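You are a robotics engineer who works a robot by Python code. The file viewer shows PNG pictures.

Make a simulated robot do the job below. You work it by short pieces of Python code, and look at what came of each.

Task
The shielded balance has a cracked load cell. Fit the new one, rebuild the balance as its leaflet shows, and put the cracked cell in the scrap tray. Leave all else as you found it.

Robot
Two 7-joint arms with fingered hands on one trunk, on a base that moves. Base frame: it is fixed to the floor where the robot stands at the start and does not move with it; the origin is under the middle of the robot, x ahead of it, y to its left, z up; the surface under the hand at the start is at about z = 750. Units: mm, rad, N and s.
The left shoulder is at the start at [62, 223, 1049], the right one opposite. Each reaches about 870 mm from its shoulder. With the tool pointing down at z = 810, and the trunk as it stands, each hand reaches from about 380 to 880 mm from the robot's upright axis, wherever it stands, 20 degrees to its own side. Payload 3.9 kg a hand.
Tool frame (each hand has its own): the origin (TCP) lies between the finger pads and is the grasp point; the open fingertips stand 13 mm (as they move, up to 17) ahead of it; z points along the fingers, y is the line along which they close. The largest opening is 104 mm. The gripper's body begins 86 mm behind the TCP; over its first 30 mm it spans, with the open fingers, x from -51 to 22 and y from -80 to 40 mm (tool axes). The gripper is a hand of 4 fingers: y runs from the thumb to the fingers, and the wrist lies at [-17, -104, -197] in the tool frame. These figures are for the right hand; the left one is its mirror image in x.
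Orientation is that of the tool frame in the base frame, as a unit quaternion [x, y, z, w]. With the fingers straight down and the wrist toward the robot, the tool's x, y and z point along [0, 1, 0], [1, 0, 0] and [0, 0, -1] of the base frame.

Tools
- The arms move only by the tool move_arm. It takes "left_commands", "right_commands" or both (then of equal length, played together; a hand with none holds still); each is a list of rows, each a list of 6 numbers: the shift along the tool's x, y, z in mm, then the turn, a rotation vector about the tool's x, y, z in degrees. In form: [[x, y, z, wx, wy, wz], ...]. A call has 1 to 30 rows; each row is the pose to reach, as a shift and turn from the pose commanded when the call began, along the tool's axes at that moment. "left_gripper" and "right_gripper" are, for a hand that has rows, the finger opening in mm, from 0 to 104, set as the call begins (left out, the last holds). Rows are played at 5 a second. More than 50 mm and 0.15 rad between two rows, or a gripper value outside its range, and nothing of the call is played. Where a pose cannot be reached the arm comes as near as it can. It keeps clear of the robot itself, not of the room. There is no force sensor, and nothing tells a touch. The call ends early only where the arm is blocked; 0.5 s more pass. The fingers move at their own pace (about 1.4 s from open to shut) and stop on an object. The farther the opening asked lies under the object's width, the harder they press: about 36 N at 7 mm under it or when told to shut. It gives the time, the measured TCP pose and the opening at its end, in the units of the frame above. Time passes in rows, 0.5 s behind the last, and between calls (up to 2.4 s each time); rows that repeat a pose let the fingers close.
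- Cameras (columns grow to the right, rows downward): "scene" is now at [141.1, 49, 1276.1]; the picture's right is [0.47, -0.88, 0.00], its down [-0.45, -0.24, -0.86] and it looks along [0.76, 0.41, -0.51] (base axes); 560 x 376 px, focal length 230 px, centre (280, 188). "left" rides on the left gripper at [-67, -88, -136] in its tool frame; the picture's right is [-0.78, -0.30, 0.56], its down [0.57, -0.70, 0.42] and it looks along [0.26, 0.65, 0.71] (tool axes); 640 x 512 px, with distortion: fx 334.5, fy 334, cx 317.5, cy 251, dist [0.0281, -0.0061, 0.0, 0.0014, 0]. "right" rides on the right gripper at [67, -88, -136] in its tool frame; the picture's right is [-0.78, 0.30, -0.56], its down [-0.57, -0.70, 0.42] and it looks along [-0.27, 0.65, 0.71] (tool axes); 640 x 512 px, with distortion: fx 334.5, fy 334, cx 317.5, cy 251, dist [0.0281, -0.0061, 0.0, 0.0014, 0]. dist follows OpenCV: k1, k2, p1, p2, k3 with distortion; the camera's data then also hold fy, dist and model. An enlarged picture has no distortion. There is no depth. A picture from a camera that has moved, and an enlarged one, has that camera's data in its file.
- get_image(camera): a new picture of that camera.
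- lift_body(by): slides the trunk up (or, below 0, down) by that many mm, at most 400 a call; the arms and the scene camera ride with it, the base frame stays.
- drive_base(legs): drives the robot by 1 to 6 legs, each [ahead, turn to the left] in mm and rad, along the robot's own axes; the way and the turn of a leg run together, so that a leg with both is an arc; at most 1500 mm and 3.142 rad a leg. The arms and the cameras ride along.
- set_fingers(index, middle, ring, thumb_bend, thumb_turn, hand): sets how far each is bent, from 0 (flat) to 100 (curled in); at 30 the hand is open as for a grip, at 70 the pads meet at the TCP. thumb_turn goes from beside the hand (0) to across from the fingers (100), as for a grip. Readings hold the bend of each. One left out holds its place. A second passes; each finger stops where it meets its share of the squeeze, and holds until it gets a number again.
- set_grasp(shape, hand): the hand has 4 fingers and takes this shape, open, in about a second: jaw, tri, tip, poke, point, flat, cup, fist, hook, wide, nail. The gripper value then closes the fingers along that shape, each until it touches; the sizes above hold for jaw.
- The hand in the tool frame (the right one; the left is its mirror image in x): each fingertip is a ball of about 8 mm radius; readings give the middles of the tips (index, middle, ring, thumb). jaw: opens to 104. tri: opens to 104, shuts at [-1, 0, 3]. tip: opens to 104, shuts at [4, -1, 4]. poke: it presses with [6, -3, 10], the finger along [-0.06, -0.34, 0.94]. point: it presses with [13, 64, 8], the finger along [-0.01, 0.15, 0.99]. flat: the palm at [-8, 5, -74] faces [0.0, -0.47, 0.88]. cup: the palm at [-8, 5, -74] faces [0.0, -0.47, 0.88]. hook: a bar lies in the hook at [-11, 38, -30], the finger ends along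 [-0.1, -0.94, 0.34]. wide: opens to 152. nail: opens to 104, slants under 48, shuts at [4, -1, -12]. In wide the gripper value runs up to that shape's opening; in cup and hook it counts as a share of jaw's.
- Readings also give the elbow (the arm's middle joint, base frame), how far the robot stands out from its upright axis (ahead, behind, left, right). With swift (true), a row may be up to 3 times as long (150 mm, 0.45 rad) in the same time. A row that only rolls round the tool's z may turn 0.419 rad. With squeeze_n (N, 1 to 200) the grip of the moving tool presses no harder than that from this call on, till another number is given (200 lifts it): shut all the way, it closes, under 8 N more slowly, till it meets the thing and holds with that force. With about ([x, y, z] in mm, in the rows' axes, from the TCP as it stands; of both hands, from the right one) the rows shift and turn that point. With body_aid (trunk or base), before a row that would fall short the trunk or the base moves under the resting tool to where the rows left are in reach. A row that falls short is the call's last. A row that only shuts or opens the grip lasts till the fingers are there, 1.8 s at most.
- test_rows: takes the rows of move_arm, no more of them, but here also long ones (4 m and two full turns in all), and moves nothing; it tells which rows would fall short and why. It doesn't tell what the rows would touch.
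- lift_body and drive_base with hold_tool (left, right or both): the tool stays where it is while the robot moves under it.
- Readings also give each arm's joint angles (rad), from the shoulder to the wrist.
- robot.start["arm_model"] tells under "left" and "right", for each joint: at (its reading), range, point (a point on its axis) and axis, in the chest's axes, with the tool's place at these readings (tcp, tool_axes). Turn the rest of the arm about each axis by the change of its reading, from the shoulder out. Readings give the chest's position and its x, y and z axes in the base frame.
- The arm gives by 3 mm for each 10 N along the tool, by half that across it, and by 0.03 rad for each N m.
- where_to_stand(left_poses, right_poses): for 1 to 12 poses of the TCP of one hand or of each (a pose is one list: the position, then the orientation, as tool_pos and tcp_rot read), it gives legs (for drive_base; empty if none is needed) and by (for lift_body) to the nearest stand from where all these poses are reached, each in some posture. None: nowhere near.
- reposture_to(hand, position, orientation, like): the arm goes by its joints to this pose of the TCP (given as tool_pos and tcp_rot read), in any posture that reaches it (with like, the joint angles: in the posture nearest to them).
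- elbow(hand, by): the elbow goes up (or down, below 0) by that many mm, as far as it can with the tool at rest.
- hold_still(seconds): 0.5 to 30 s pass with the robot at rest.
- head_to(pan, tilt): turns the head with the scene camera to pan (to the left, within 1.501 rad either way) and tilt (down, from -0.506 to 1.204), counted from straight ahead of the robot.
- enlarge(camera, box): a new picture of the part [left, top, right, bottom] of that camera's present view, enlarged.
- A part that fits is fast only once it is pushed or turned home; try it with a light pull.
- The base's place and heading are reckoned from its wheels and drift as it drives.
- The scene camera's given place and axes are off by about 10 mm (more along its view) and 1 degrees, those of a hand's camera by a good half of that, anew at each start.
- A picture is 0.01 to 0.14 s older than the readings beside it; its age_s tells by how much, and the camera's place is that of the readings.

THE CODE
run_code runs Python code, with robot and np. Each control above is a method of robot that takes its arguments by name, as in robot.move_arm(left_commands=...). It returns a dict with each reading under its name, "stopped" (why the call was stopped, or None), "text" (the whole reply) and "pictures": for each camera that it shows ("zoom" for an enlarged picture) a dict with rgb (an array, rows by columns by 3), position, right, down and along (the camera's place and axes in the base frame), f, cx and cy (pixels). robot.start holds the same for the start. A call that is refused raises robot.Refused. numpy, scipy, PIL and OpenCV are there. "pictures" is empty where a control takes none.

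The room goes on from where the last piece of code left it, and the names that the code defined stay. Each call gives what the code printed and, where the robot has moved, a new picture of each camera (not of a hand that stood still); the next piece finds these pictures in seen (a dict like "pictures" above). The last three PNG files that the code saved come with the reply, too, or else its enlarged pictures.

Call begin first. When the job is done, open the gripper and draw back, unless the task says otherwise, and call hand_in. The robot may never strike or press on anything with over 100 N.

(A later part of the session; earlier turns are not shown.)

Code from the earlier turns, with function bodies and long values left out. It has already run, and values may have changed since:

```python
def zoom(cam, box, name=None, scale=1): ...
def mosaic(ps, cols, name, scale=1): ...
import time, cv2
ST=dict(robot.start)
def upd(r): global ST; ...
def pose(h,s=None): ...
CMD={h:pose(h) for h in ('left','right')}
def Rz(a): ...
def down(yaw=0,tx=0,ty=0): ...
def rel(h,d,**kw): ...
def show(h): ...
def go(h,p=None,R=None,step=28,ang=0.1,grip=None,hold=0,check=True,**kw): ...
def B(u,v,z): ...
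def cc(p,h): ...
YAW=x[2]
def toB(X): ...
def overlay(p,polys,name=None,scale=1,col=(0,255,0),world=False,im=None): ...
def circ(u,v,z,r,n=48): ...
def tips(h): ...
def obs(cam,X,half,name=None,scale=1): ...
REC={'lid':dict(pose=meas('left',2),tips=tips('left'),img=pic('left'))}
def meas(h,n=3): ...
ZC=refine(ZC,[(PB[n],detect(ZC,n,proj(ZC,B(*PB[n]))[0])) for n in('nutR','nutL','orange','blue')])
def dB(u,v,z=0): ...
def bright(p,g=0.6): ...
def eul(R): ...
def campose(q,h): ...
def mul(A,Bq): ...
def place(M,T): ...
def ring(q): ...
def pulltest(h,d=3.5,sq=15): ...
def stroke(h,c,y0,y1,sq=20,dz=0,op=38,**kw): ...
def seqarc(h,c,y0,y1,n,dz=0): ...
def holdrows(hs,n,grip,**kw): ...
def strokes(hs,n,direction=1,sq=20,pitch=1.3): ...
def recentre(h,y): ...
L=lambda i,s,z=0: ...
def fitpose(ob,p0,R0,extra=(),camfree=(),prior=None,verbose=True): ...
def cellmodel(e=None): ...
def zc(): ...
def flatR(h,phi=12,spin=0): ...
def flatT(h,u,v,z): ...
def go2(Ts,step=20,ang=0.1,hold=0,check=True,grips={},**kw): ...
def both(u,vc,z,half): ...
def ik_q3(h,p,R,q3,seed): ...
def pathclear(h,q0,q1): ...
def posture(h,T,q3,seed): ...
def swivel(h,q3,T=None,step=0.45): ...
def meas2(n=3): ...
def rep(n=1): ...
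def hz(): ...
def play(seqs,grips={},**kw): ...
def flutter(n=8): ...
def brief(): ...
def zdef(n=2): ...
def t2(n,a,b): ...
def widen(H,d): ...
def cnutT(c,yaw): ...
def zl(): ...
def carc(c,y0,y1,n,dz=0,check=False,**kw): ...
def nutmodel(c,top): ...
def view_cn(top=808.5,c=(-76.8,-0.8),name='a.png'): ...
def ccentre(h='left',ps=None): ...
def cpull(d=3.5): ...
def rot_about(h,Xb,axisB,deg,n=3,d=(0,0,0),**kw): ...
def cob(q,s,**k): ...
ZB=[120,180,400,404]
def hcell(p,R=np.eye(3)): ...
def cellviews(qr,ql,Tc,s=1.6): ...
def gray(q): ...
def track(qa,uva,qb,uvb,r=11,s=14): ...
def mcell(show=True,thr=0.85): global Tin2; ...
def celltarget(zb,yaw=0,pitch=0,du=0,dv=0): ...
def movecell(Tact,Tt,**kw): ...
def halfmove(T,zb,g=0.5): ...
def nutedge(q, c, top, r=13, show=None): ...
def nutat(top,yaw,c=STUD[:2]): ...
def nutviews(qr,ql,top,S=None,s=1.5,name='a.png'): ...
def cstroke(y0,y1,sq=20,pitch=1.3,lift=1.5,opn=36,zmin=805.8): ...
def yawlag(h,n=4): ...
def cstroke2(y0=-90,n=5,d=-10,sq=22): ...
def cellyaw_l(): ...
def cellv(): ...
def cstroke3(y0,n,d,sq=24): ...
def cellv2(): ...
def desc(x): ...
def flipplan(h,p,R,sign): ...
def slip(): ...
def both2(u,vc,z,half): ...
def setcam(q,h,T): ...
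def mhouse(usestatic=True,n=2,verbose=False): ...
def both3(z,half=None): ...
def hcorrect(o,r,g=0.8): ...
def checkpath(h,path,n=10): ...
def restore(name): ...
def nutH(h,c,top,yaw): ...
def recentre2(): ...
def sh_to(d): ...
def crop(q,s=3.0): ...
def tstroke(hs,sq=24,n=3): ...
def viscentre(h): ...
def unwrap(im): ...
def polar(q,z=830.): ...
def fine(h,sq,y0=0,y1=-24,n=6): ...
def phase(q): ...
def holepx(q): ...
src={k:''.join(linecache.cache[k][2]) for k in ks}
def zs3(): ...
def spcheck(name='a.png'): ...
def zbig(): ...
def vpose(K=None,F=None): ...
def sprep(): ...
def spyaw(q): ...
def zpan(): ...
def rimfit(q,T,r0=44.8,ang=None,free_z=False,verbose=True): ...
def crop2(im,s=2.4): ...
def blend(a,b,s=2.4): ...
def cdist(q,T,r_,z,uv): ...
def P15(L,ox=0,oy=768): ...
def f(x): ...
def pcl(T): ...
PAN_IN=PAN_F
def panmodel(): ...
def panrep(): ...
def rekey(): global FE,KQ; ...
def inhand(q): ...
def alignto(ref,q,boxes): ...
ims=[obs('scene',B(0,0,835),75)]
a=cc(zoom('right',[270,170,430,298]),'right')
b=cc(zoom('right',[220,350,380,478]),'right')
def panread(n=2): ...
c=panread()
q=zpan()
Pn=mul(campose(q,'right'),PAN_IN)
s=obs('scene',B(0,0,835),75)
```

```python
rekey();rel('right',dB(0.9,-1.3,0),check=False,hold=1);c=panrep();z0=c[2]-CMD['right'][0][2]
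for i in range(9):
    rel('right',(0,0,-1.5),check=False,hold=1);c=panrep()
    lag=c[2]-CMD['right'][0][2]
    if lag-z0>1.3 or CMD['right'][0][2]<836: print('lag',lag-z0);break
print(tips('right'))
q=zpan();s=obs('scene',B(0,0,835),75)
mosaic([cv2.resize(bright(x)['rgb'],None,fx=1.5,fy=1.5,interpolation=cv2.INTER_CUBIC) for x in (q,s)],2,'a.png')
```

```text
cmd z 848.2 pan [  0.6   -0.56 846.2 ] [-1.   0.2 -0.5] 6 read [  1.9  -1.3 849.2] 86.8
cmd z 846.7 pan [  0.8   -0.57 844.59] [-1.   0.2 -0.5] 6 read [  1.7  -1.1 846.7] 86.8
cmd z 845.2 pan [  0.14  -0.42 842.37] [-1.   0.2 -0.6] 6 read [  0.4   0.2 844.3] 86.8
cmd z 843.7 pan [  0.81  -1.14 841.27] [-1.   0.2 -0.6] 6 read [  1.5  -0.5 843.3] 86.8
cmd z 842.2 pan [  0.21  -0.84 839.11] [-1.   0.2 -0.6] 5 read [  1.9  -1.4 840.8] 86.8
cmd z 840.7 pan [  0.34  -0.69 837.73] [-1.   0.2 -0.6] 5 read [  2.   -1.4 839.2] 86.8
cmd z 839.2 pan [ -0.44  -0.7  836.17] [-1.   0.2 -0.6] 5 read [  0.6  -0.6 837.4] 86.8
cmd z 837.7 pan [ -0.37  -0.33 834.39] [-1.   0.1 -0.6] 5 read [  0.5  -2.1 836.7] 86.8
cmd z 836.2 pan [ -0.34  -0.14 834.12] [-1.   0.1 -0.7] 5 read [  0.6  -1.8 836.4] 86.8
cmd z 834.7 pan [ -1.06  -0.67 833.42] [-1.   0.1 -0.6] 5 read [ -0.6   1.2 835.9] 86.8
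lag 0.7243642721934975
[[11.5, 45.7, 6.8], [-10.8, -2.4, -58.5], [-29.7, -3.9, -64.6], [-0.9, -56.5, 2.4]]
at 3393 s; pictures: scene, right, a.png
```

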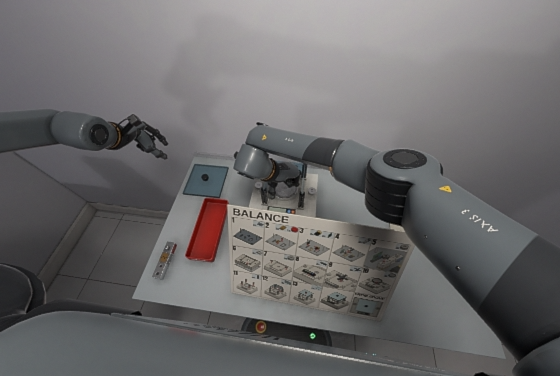

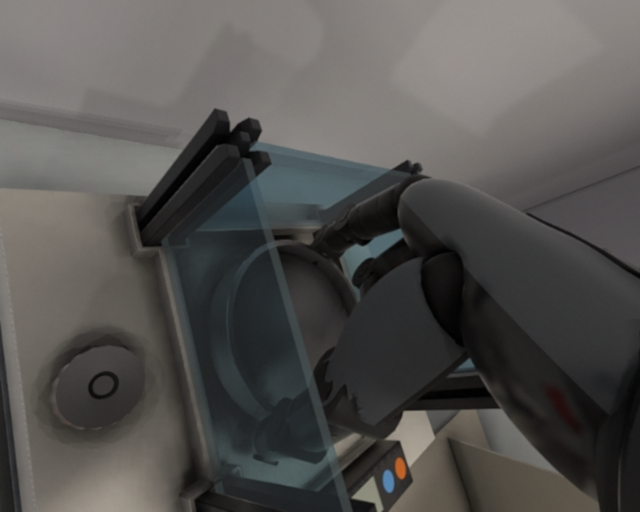

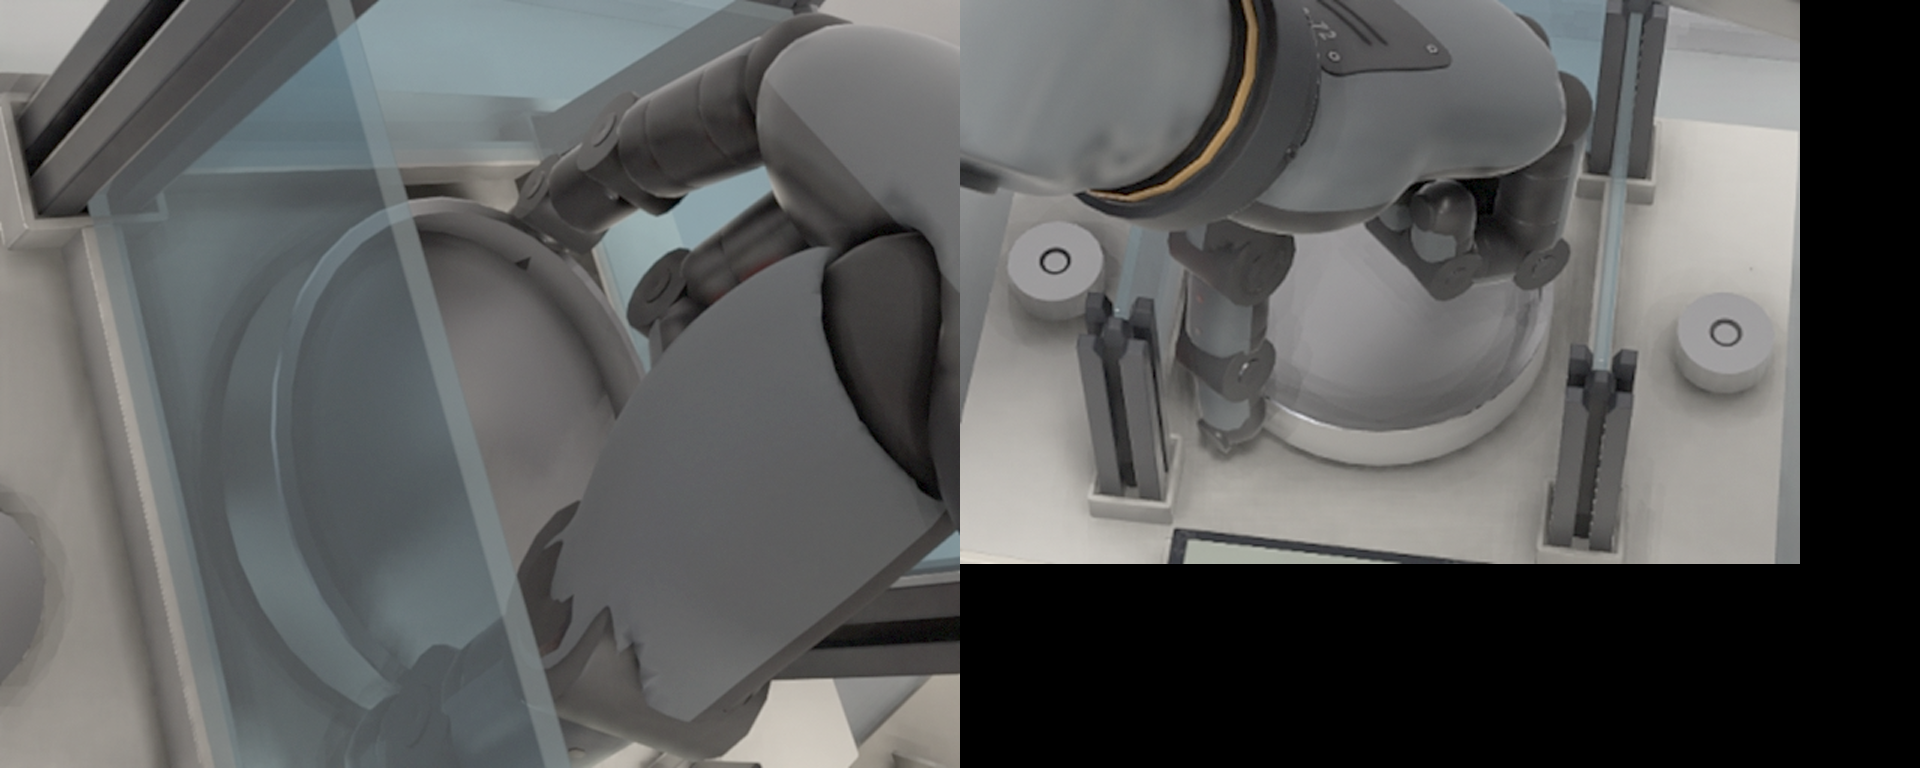

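```python
rel('right',(0,0,1.5),check=False)
for i in range(2):
    r=go('right',grip=96 if i==0 else None,hold=2,check=False);print(tips('right'),ST['right_width'],ST['right_bend'])
print(r['text'][:1500])
q=zpan();s=obs('scene',B(0,0,835),75)
mosaic([cv2.resize(bright(x)['rgb'],None,fx=1.5,fy=1.5,interpolation=cv2.INTER_CUBIC) for x in (q,s)],2,'a.png')
```

```text
[[11.1, 45.1, 6.2], [-10.8, -2.4, -58.5], [-29.7, -3.9, -64.6], [-1.2, -57.4, 2.1]] 89.6 [40.0, 100.0, 100.0, 36.0, 99.0]
[[11.1, 45.1, 6.2], [-10.8, -2.4, -58.5], [-29.7, -3.9, -64.6], [-1.2, -57.4, 2.1]] 89.6 [40.0, 100.0, 100.0, 36.0, 98.0]
clock: 3402.2
left_tool_pos: [670.5, 864.6, 959.2]
left_tcp_rot: [0.437, 0.878, -0.122, 0.15]
left_width: 39.6
left_shape: tip
left_bend: [56.0, 93.0, 95.0, 54.0, 100.0]
left_fingertips: [[-8.6, 26.0, 3.6], [10.9, -3.6, -45.9], [30.4, -7.3, -54.0], [-0.2, -27.9, 2.7]]
left_joint angles: [0.873, 1.705, -1.477, 1.587, -1.424, 0.286, -2.389]
left_elbow: [268.7, 890.4, 1341.6]
right_tool_pos: [704.0, 490.5, 835.9]
right_tcp_rot: [0.901, 0.427, -0.065, 0.03]
right_width: 89.6
right_shape: tip
right_bend: [40.0, 100.0, 100.0, 36.0, 98.0]
right_fingertips: [[11.1, 45.1, 6.2], [-10.8, -2.4, -58.5], [-29.7, -3.9, -64.6], [-1.2, -57.4, 2.1]]
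right_joint angles: [1.232, -0.019, -1.487, 0.747, -2.363, 1.529, -1.243]
right_elbow: [525.6, 278.9, 1194.3]
right joints allow a turn about the tool's z of: [0.175, -1.571]
trunk travel left (down, up): [-751.0, 189.0]
robot x, y, heading: [174.2, 377.2, 0.099]
stands out: [598.0, 241.0, 587.0, 297.0]
chest position: [171.0, 377.3, 1297.9]
chest axes: [[0.9951, 0.0992, 0.0001], [-0.0992, 0.9951, -0.0001], [-0.0001, 0.0001, 1.0]]
head pan, tilt: [0.152, 0.998]
at 3404 s; pictures: scene, right, a.png
```

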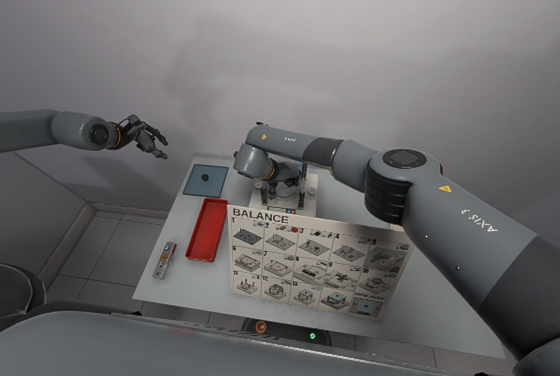

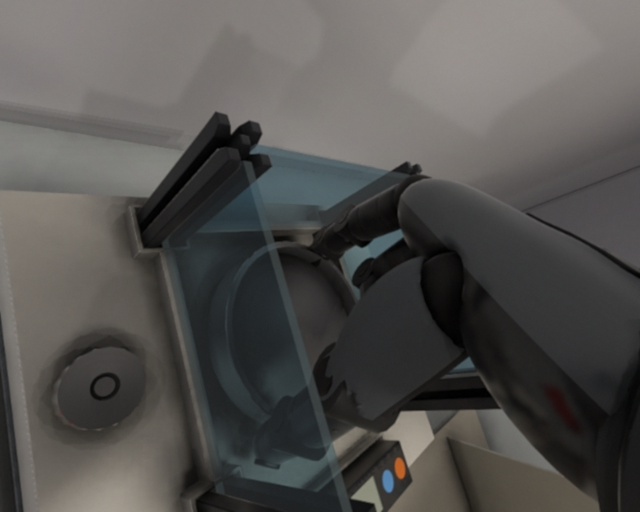

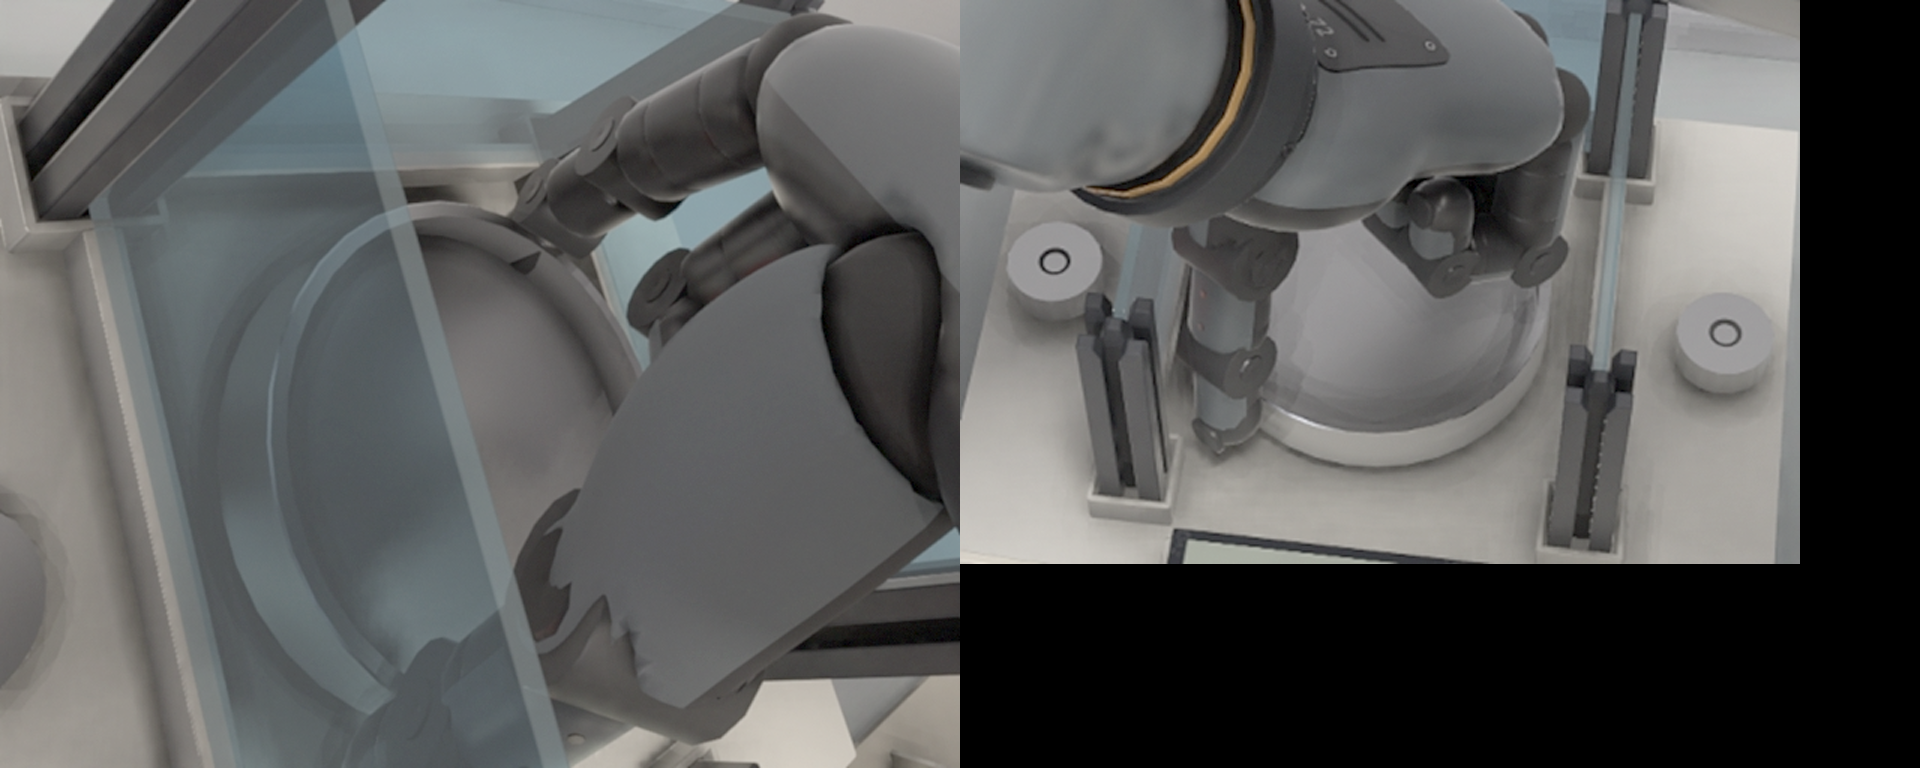

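```python
r=upd(robot.set_fingers(index=34,hand='right'));print(tips('right'),ST['right_width'],ST['right_bend'],r['stopped'],ST['clock'] if 'clock' in ST else '')
r=upd(robot.hold_still(seconds=0.5));print(tips('right'),ST['right_width'],ST['right_bend'],ST.get('right_shape'))
q=zpan();s=obs('scene',B(0,0,835),75)
mosaic([cv2.resize(bright(x)['rgb'],None,fx=1.5,fy=1.5,interpolation=cv2.INTER_CUBIC) for x in (q,s)],2,'a.png')
```

```text
[[11.4, 46.5, 6.1], [-10.8, -2.4, -58.5], [-29.7, -3.9, -64.6], [-2.0, -59.0, 0.7]] 91.8 [37.0, 100.0, 100.0, 36.0, 99.0] None 3406.8
[[10.8, 51.0, 4.8], [-10.8, -2.4, -58.5], [-29.7, -3.9, -64.6], [-1.0, -58.6, 1.2]] 94.8 [35.0, 100.0, 100.0, 36.0, 99.0] fingers
at 3407 s; pictures: scene, right, a.png
```

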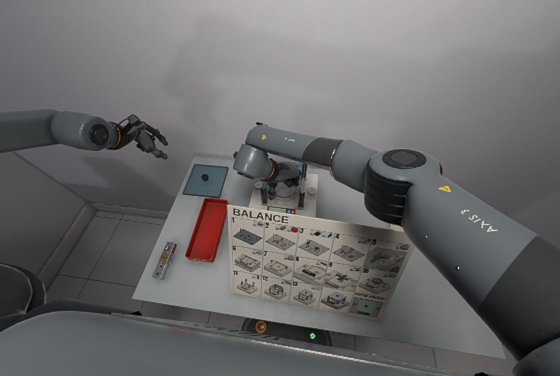

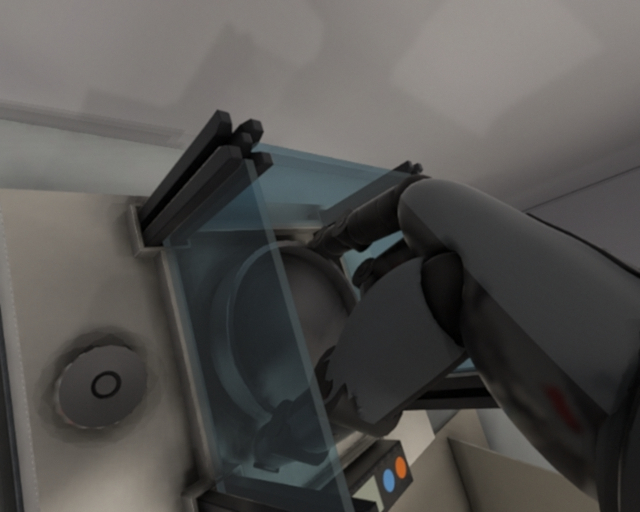

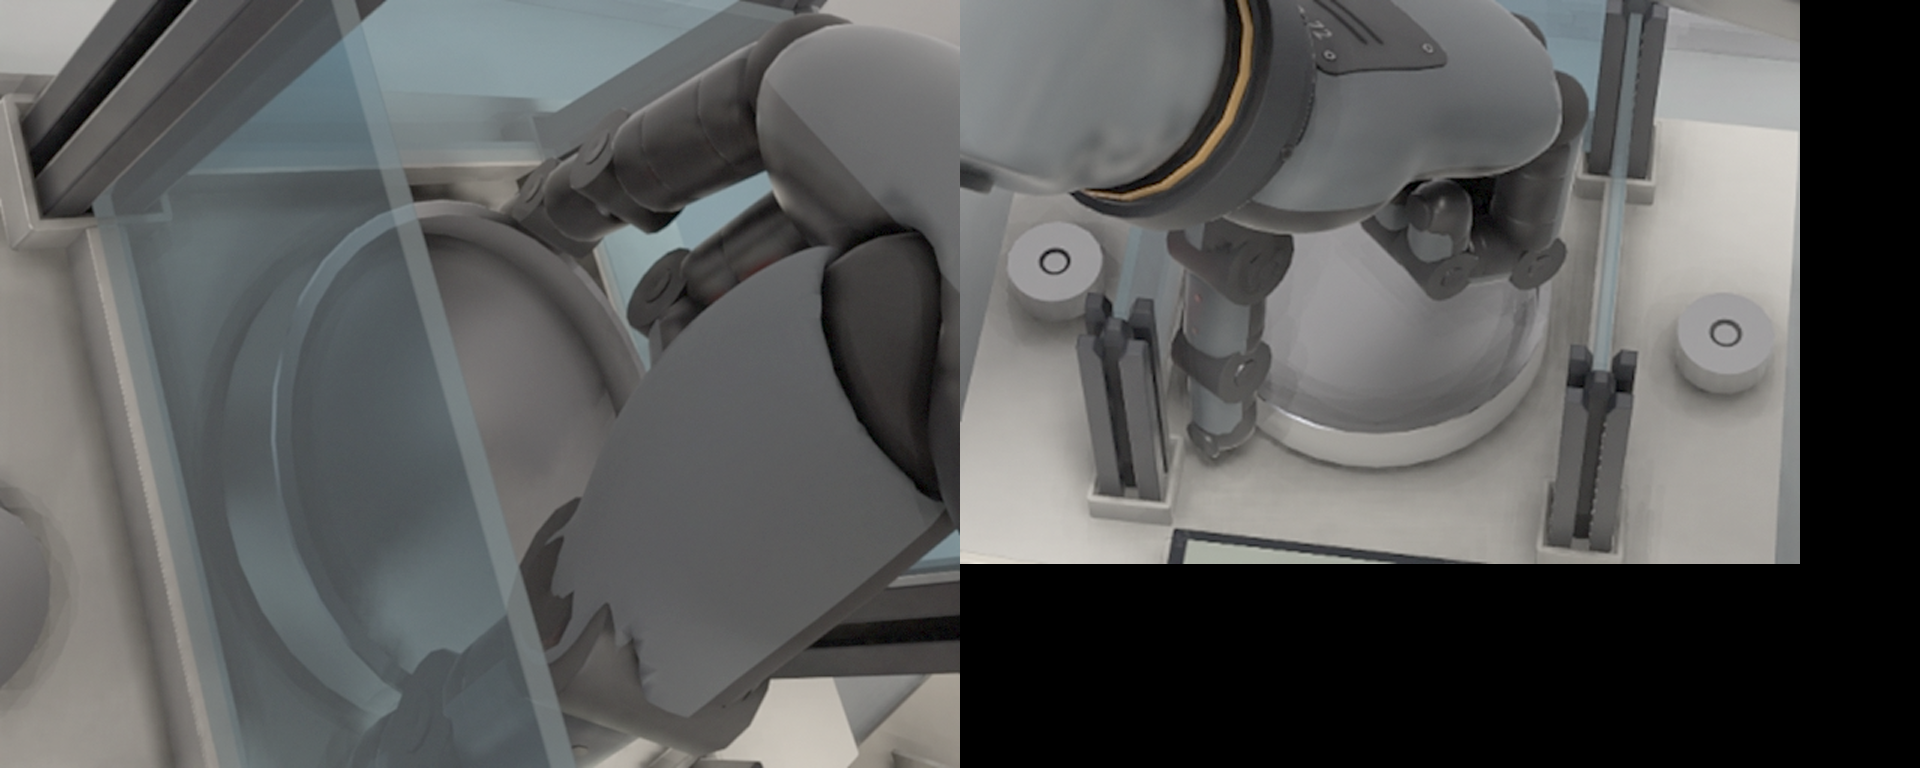

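```python
def panscene(s):
    # camera refined on the two studs, then rim points
    return cv2.resize(bright(s)['rgb'],None,fx=1.5,fy=1.5,interpolation=cv2.INTER_CUBIC)
def sf(**k):
    upd(robot.set_fingers(hand='right',**k));upd(robot.hold_still(seconds=0.6));print(k,tips('right')[0],tips('right')[3],ST['right_bend'])
sf(index=32)
sf(thumb_bend=37.5);s1=obs('scene',B(0,0,835),75);q1=zpan()
T_,n,_=vpose();print(toB(T_[0]))
def pan_in_view(q,Tv,c):
    q2=setcam(q,'right',Tv);return overlay(bright(q2),place(panmodel(),(B(*c),Rz(YAW))),world=True,scale=1.4)
mosaic([pan_in_view(q1,T_,(0,0,835.5)),panscene(s1)],2,'a.png')
```

```text
{'index': 32} [11.2, 48.2, 5.6] [-1.9, -59.2, 0.5] [36.0, 100.0, 100.0, 37.0, 99.0]
{'thumb_bend': 37.5} [12.2, 54.5, 3.9] [-1.2, -49.1, 3.3] [34.0, 100.0, 100.0, 37.0, 99.0]
[ -5.62  -2.01 833.48]
at 3410 s; pictures: scene, right, a.png
```

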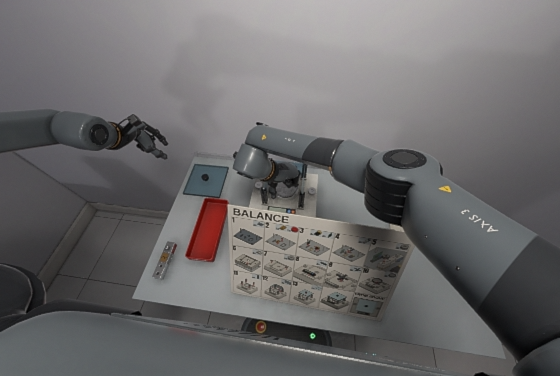

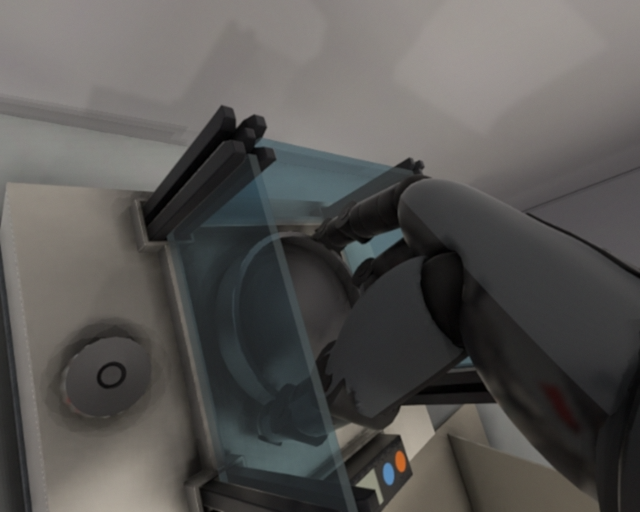

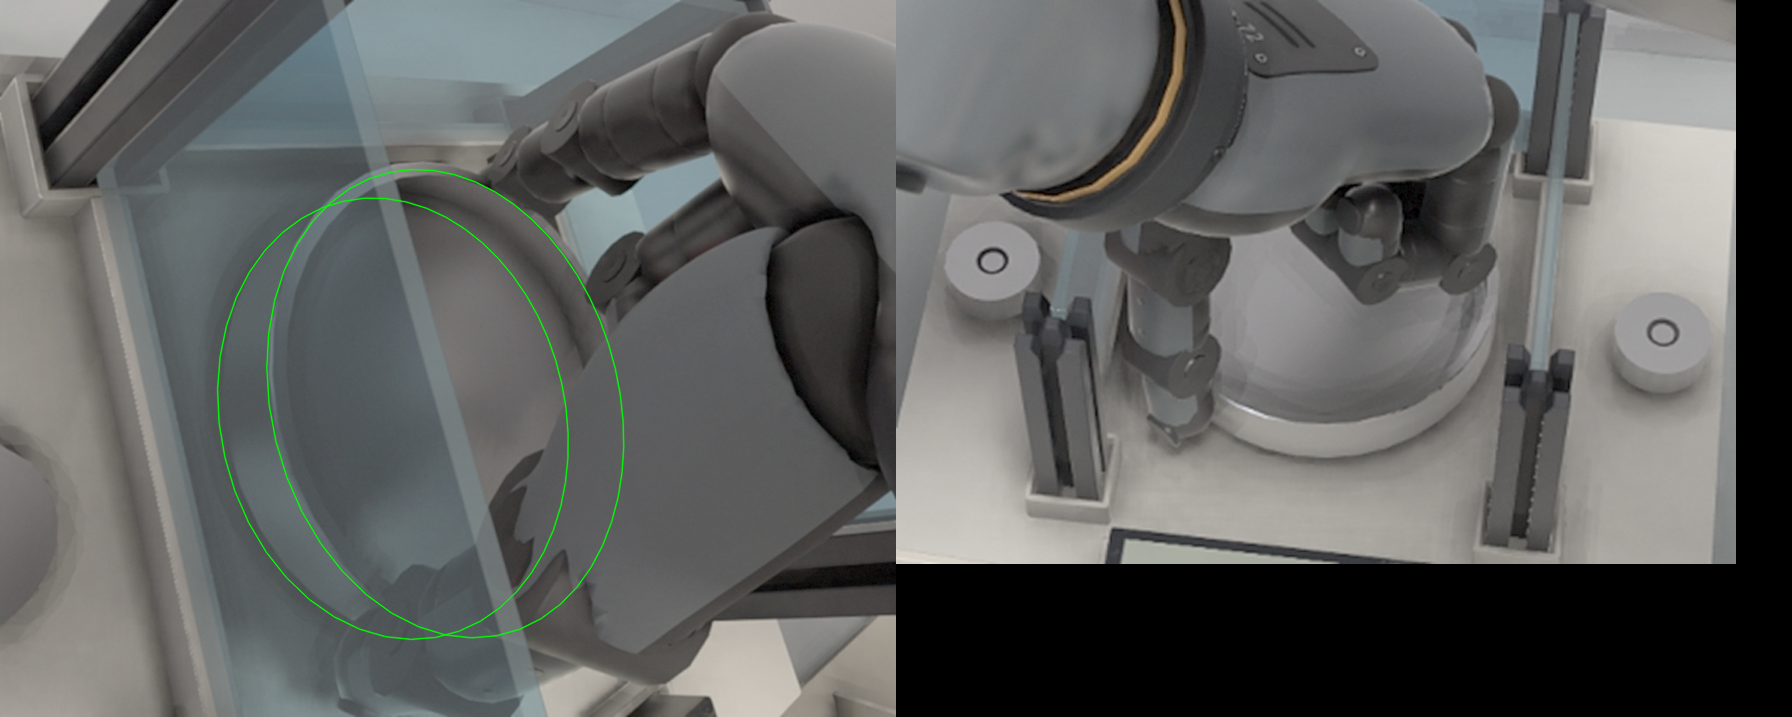

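```python
sf(index=34,thumb_bend=31.5)
upd(robot.hold_still(seconds=1.0));print(tips('right'),ST['right_bend'])
s1=obs('scene',B(0,0,835),75);q1=zpan();T_,n,_=vpose();print(toB(T_[0]),toB(pose('right')[0]),toB(CMD['right'][0]))
mosaic([pan_in_view(q1,T_,(0,0,835.5)),panscene(s1)],2,'a.png')
```

```text
{'index': 34, 'thumb_bend': 31.5} [12.7, 55.2, 3.1] [-2.2, -58.7, 1.1] [34.0, 100.0, 100.0, 32.0, 99.0]
[[12.7, 55.2, 3.1], [-10.8, -2.4, -58.5], [-29.7, -3.9, -64.6], [-2.2, -58.7, 1.1]] [34.0, 100.0, 100.0, 32.0, 99.0]
[ -3.37  -3.99 833.28] [ -2.68  -5.17 834.5 ] [ -0.74  -1.78 836.19]
at 3413 s; pictures: scene, right, a.png
```

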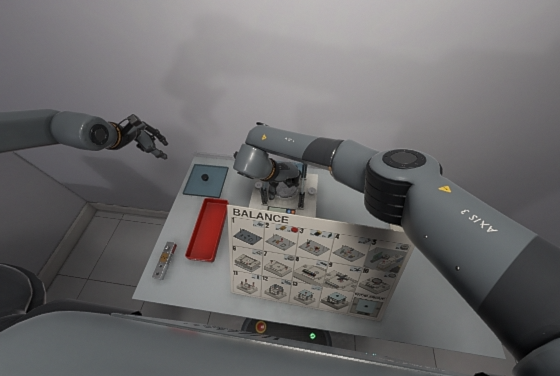

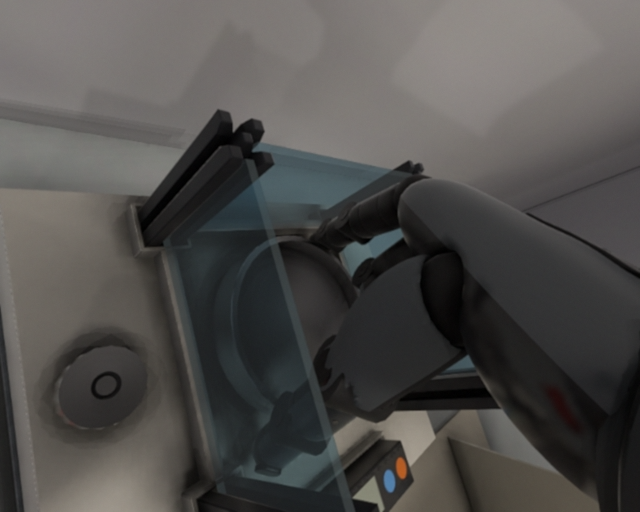

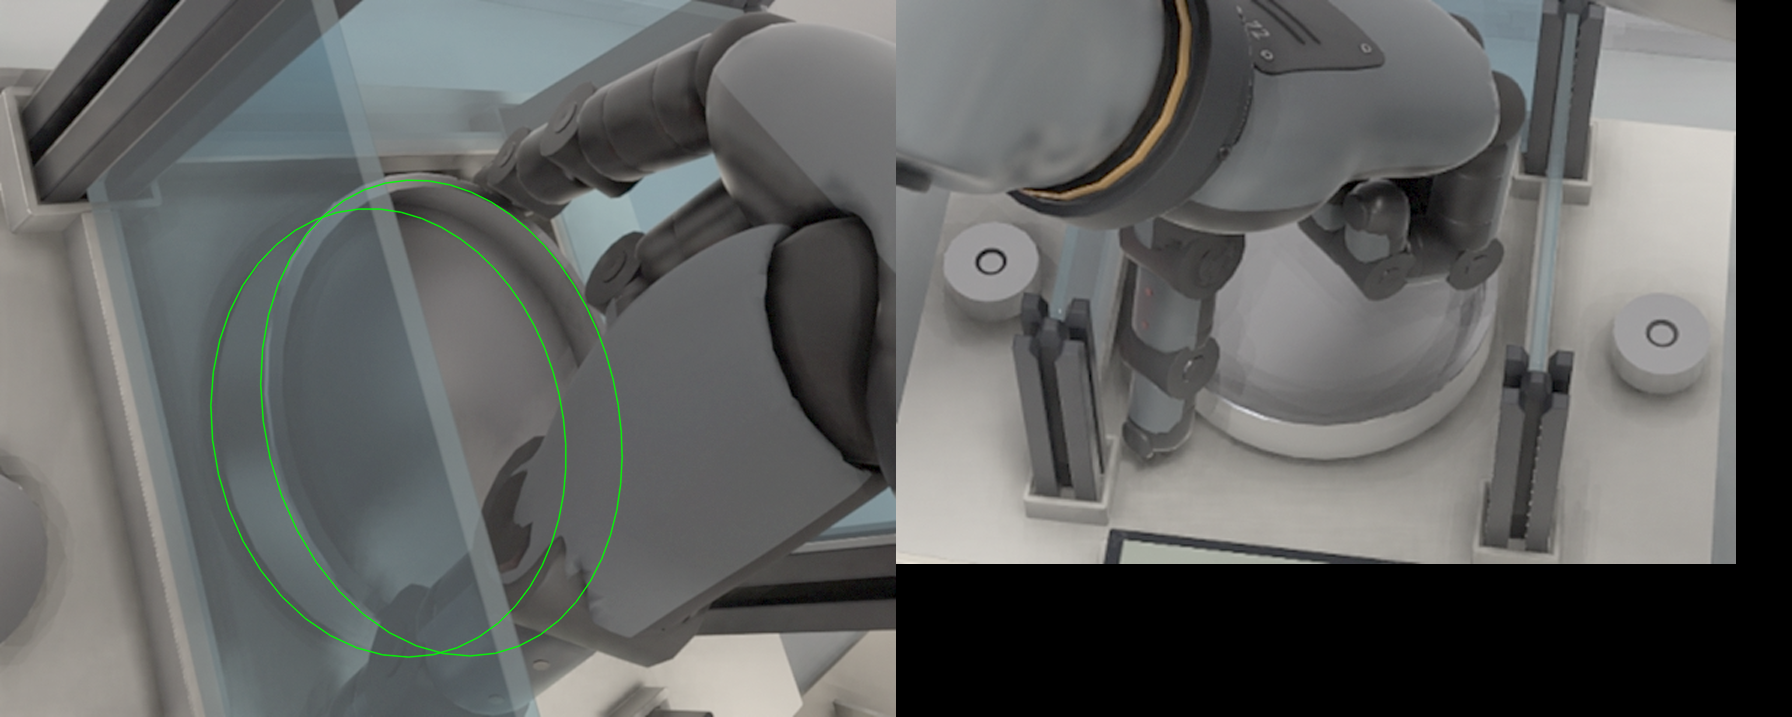

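```python
rel('right',dB(-0.8,0.6,0),check=False)
ims=[]
for dz,st_ in ((5,1.7),(8,2),(12,3)):
    rel('right',dB(0,0,dz),step=st_,check=False);ims.append(panscene(obs('scene',B(0,0,835),75)));print(toB(pose('right')[0]).round(1),tips('right')[0],tips('right')[3],ST['right_shape'])
    if tips('right')[0][1]<52.5: break
ims.append(cv2.resize(bright(zbig())['rgb'],None,fx=1.3,fy=1.3))
mosaic(ims,2,'a.png')
```

```text
[ -1.6  -2.8 840.2] [12.7, 55.2, 3.1] [-2.2, -58.7, 1.1] fingers
[ -3.1  -4.3 849.1] [12.7, 55.2, 3.1] [-2.2, -58.7, 1.1] fingers
[ -0.9  -3.8 861.6] [12.7, 55.2, 3.1] [-2.2, -58.7, 1.1] fingers
at 3417 s; pictures: scene, right, a.png
```

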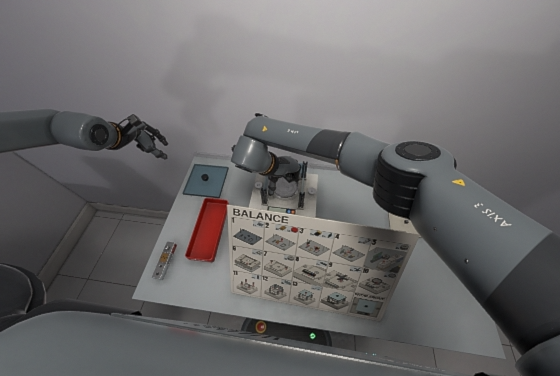

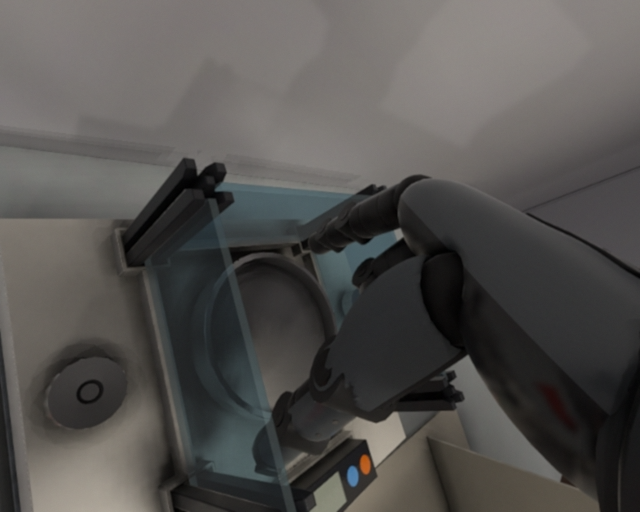

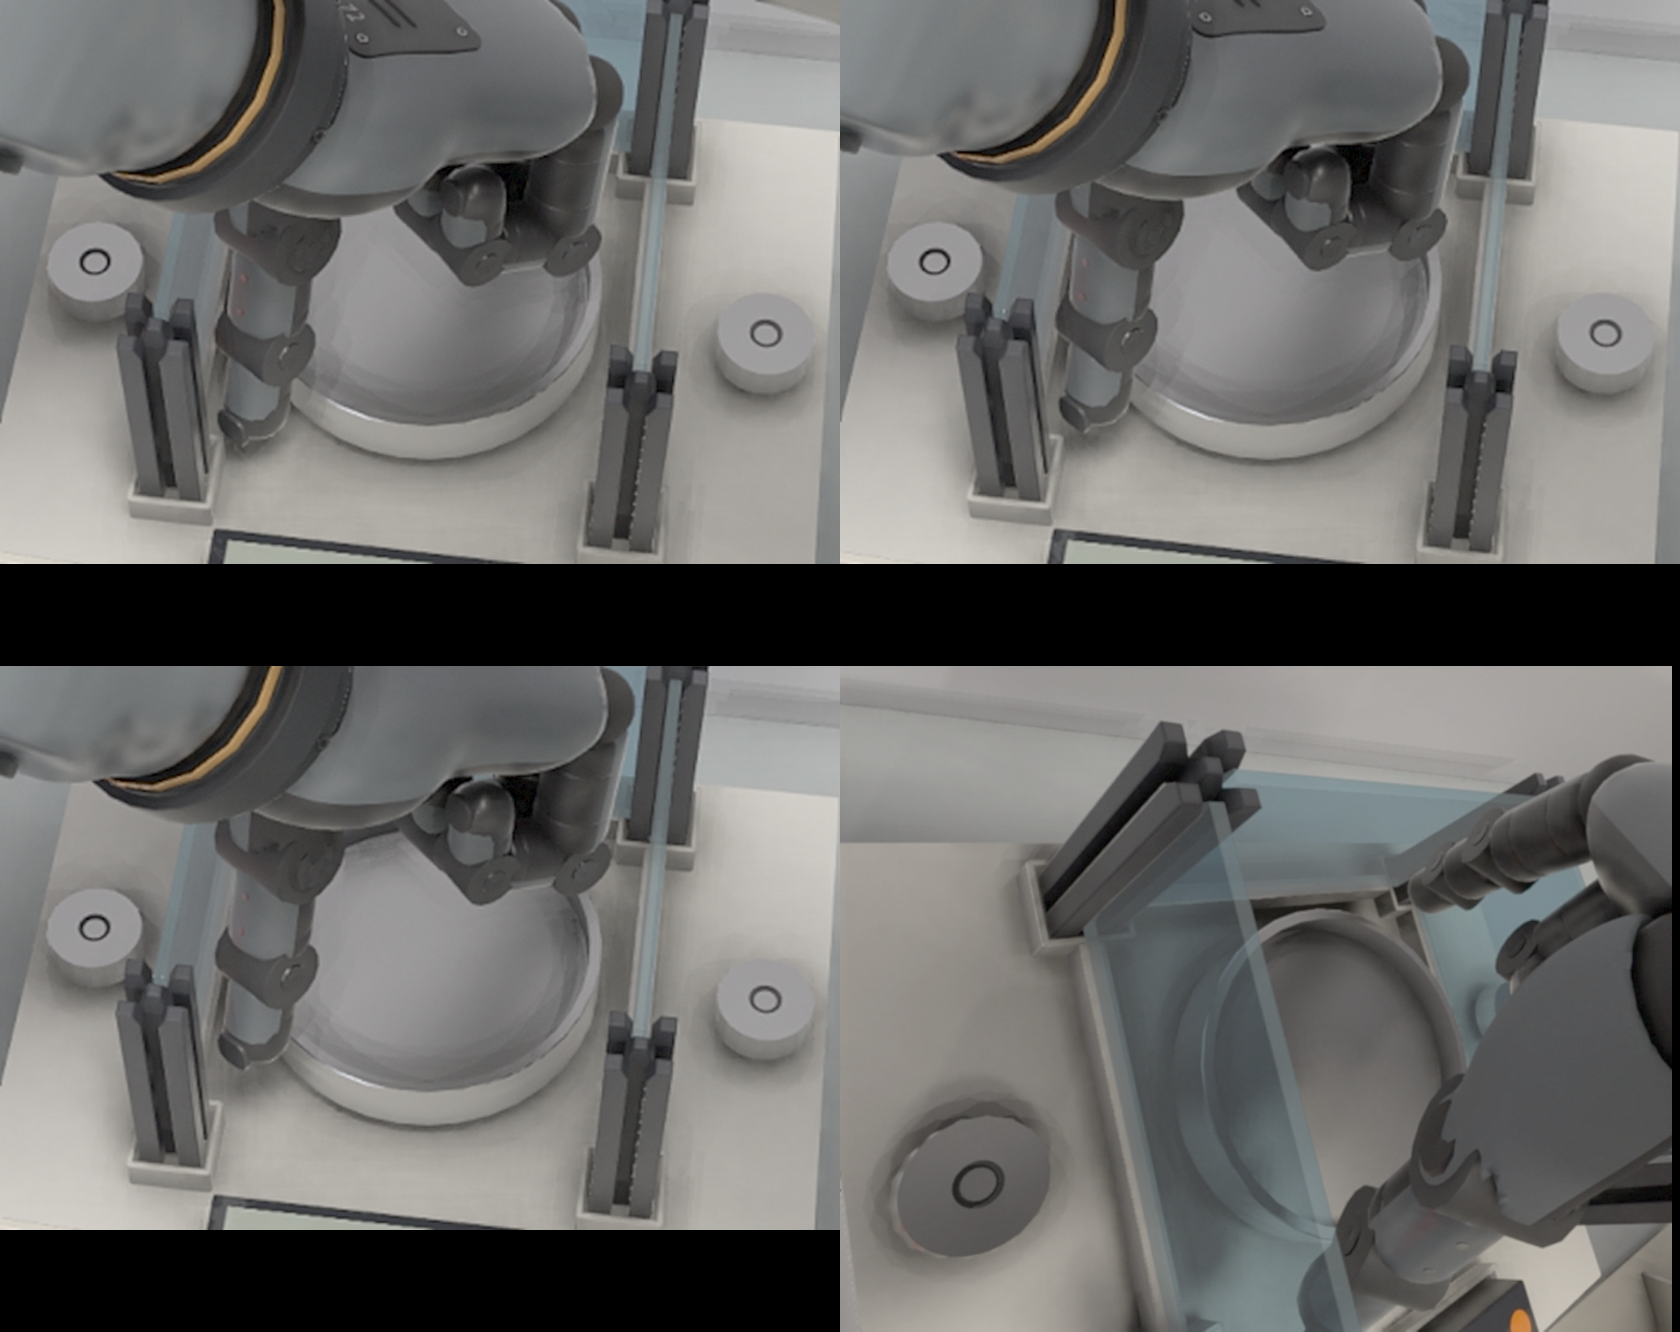

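```python
rel('right',dB(-1,0.6,20),step=4,check=False);print(toB(pose('right')[0]).round(1),tips('right')[0])
rel('right',dB(-0.5,0,35),step=5,check=False);rel('right',(0,0,50),step=12)
go('right',grip=60,hold=4,check=False);print(tips('right'),ST['right_shape'])
go('right',B(10,-50,980),down(YAW-10,20));RV1=obs('right',B(0,0,840),100)
go('right',B(0,-300,1020),down(YAW-20,10));show('right');show('left')
for nm in('ZB','ZC'):
    x=globals()[nm];print(nm,toB(x['position']),x['rgb'].shape,toB(campose(x,'left')[0]),eul(campose(x,'left')[1]))
print(src['code36'][:700])
mosaic([bright(RV1),bright(ZB),bright(ZC)],3,'a.png')
```

```text
[ -3.4  -3.2 881.1] [12.7, 55.2, 3.1]
[[9.8, 37.3, 4.1], [-11.1, -2.3, -45.3], [-29.7, -6.9, -53.9], [-0.1, -39.2, 2.5]] tip
right tcp [ 739.2  196.3 1020.3] err [-1.25 -0.94  0.3 ] [ 0.15  0.28 -0.01] w 60.7 q [ 1.09  1.35 -1.17  1.83 -2.01  1.2  -1.98] elbow [458.8, -64.6, 1310.6] {'wrist': 198, 'fore': 248, 'upper': 303, 'hand': 172, 'cam': 197} chest [172.1, 377.6, 1296.6]
left tcp [670.3 866.3 958. ] err [-2.73 -2.62 -3.1 ] [ 0.3  -0.06 -0.27] w 39.6 q [ 0.87  1.71 -1.48  1.59 -1.42  0.29 -2.39] elbow [266.6, 892.0, 1339.7] {'wrist': 284, 'fore': 352, 'upper': 344, 'hand': 286, 'cam': 243} chest [172.1, 377.6, 1296.6]
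Traceback (most recent call last):
  File "code262", line 7, in <module>
    x=globals()[nm];print(nm,toB(x['position']),x['rgb'].shape,toB(campose(x,'left')[0]),eul(campose(x,'left')[1]))
                                 ~^^^^^^^^^^^^
TypeError: list indices must be integers or slices, not str
at 3428 s; pictures: scene, right, 5953_zoom.png
```

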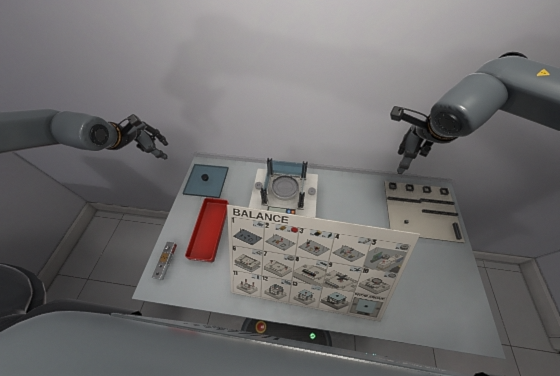

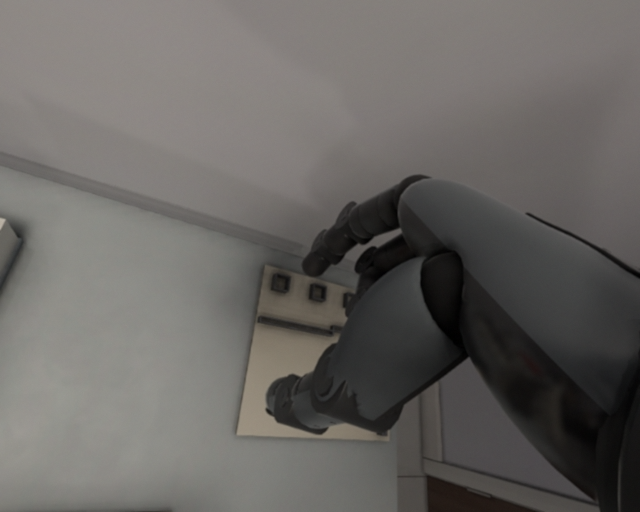

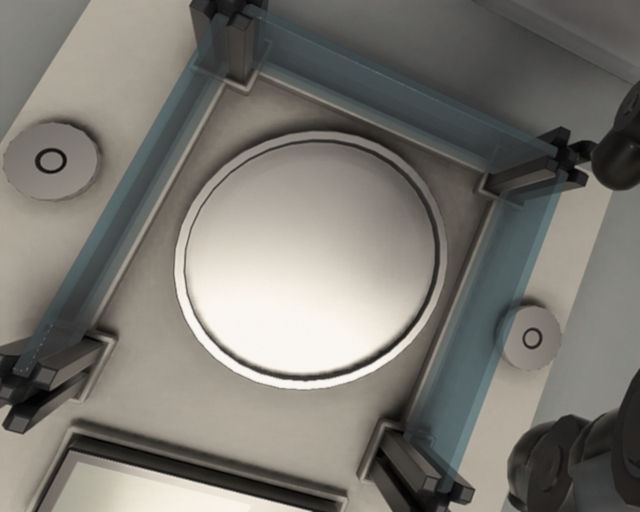

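```python
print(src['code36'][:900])
cands={k:v for k,v in globals().items() if isinstance(v,dict) and 'rgb' in v and k[0] in 'ZP' and len(k)<=3};print({k:toB(v['position']).round() for k,v in cands.items()})
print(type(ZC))
sc=obs('scene',B(0,0,840),100)
mosaic([overlay(bright(x),[circ(0,0,837,45.5),circ(0,90,830,3),circ(0,-90,830,3)],scale=1.5) for x in (RV1,ZC if isinstance(ZC,dict) else RV1,sc,REC['pan_pre']['left'])],2,'a.png')
```

```text
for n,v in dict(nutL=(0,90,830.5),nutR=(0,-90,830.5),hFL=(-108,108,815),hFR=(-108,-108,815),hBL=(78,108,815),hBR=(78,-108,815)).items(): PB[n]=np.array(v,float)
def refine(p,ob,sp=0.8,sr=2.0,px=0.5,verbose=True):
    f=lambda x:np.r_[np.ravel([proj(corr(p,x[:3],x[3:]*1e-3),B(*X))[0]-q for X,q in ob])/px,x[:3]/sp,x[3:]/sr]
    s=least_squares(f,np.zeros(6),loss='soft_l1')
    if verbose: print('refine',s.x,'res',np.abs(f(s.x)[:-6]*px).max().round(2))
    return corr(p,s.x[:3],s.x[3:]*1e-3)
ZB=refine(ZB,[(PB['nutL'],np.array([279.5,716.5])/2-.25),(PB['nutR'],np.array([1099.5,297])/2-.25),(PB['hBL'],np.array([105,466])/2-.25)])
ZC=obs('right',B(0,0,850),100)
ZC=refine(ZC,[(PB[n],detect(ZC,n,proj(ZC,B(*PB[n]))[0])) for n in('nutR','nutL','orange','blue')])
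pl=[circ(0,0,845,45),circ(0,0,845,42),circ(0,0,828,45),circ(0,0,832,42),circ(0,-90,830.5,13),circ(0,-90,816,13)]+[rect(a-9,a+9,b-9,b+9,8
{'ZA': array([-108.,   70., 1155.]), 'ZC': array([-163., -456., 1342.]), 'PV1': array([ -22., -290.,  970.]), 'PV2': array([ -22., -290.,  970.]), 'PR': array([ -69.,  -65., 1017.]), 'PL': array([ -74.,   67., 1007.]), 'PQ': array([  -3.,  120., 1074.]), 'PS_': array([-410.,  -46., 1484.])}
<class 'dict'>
at 3428 s; pictures: a.png
```

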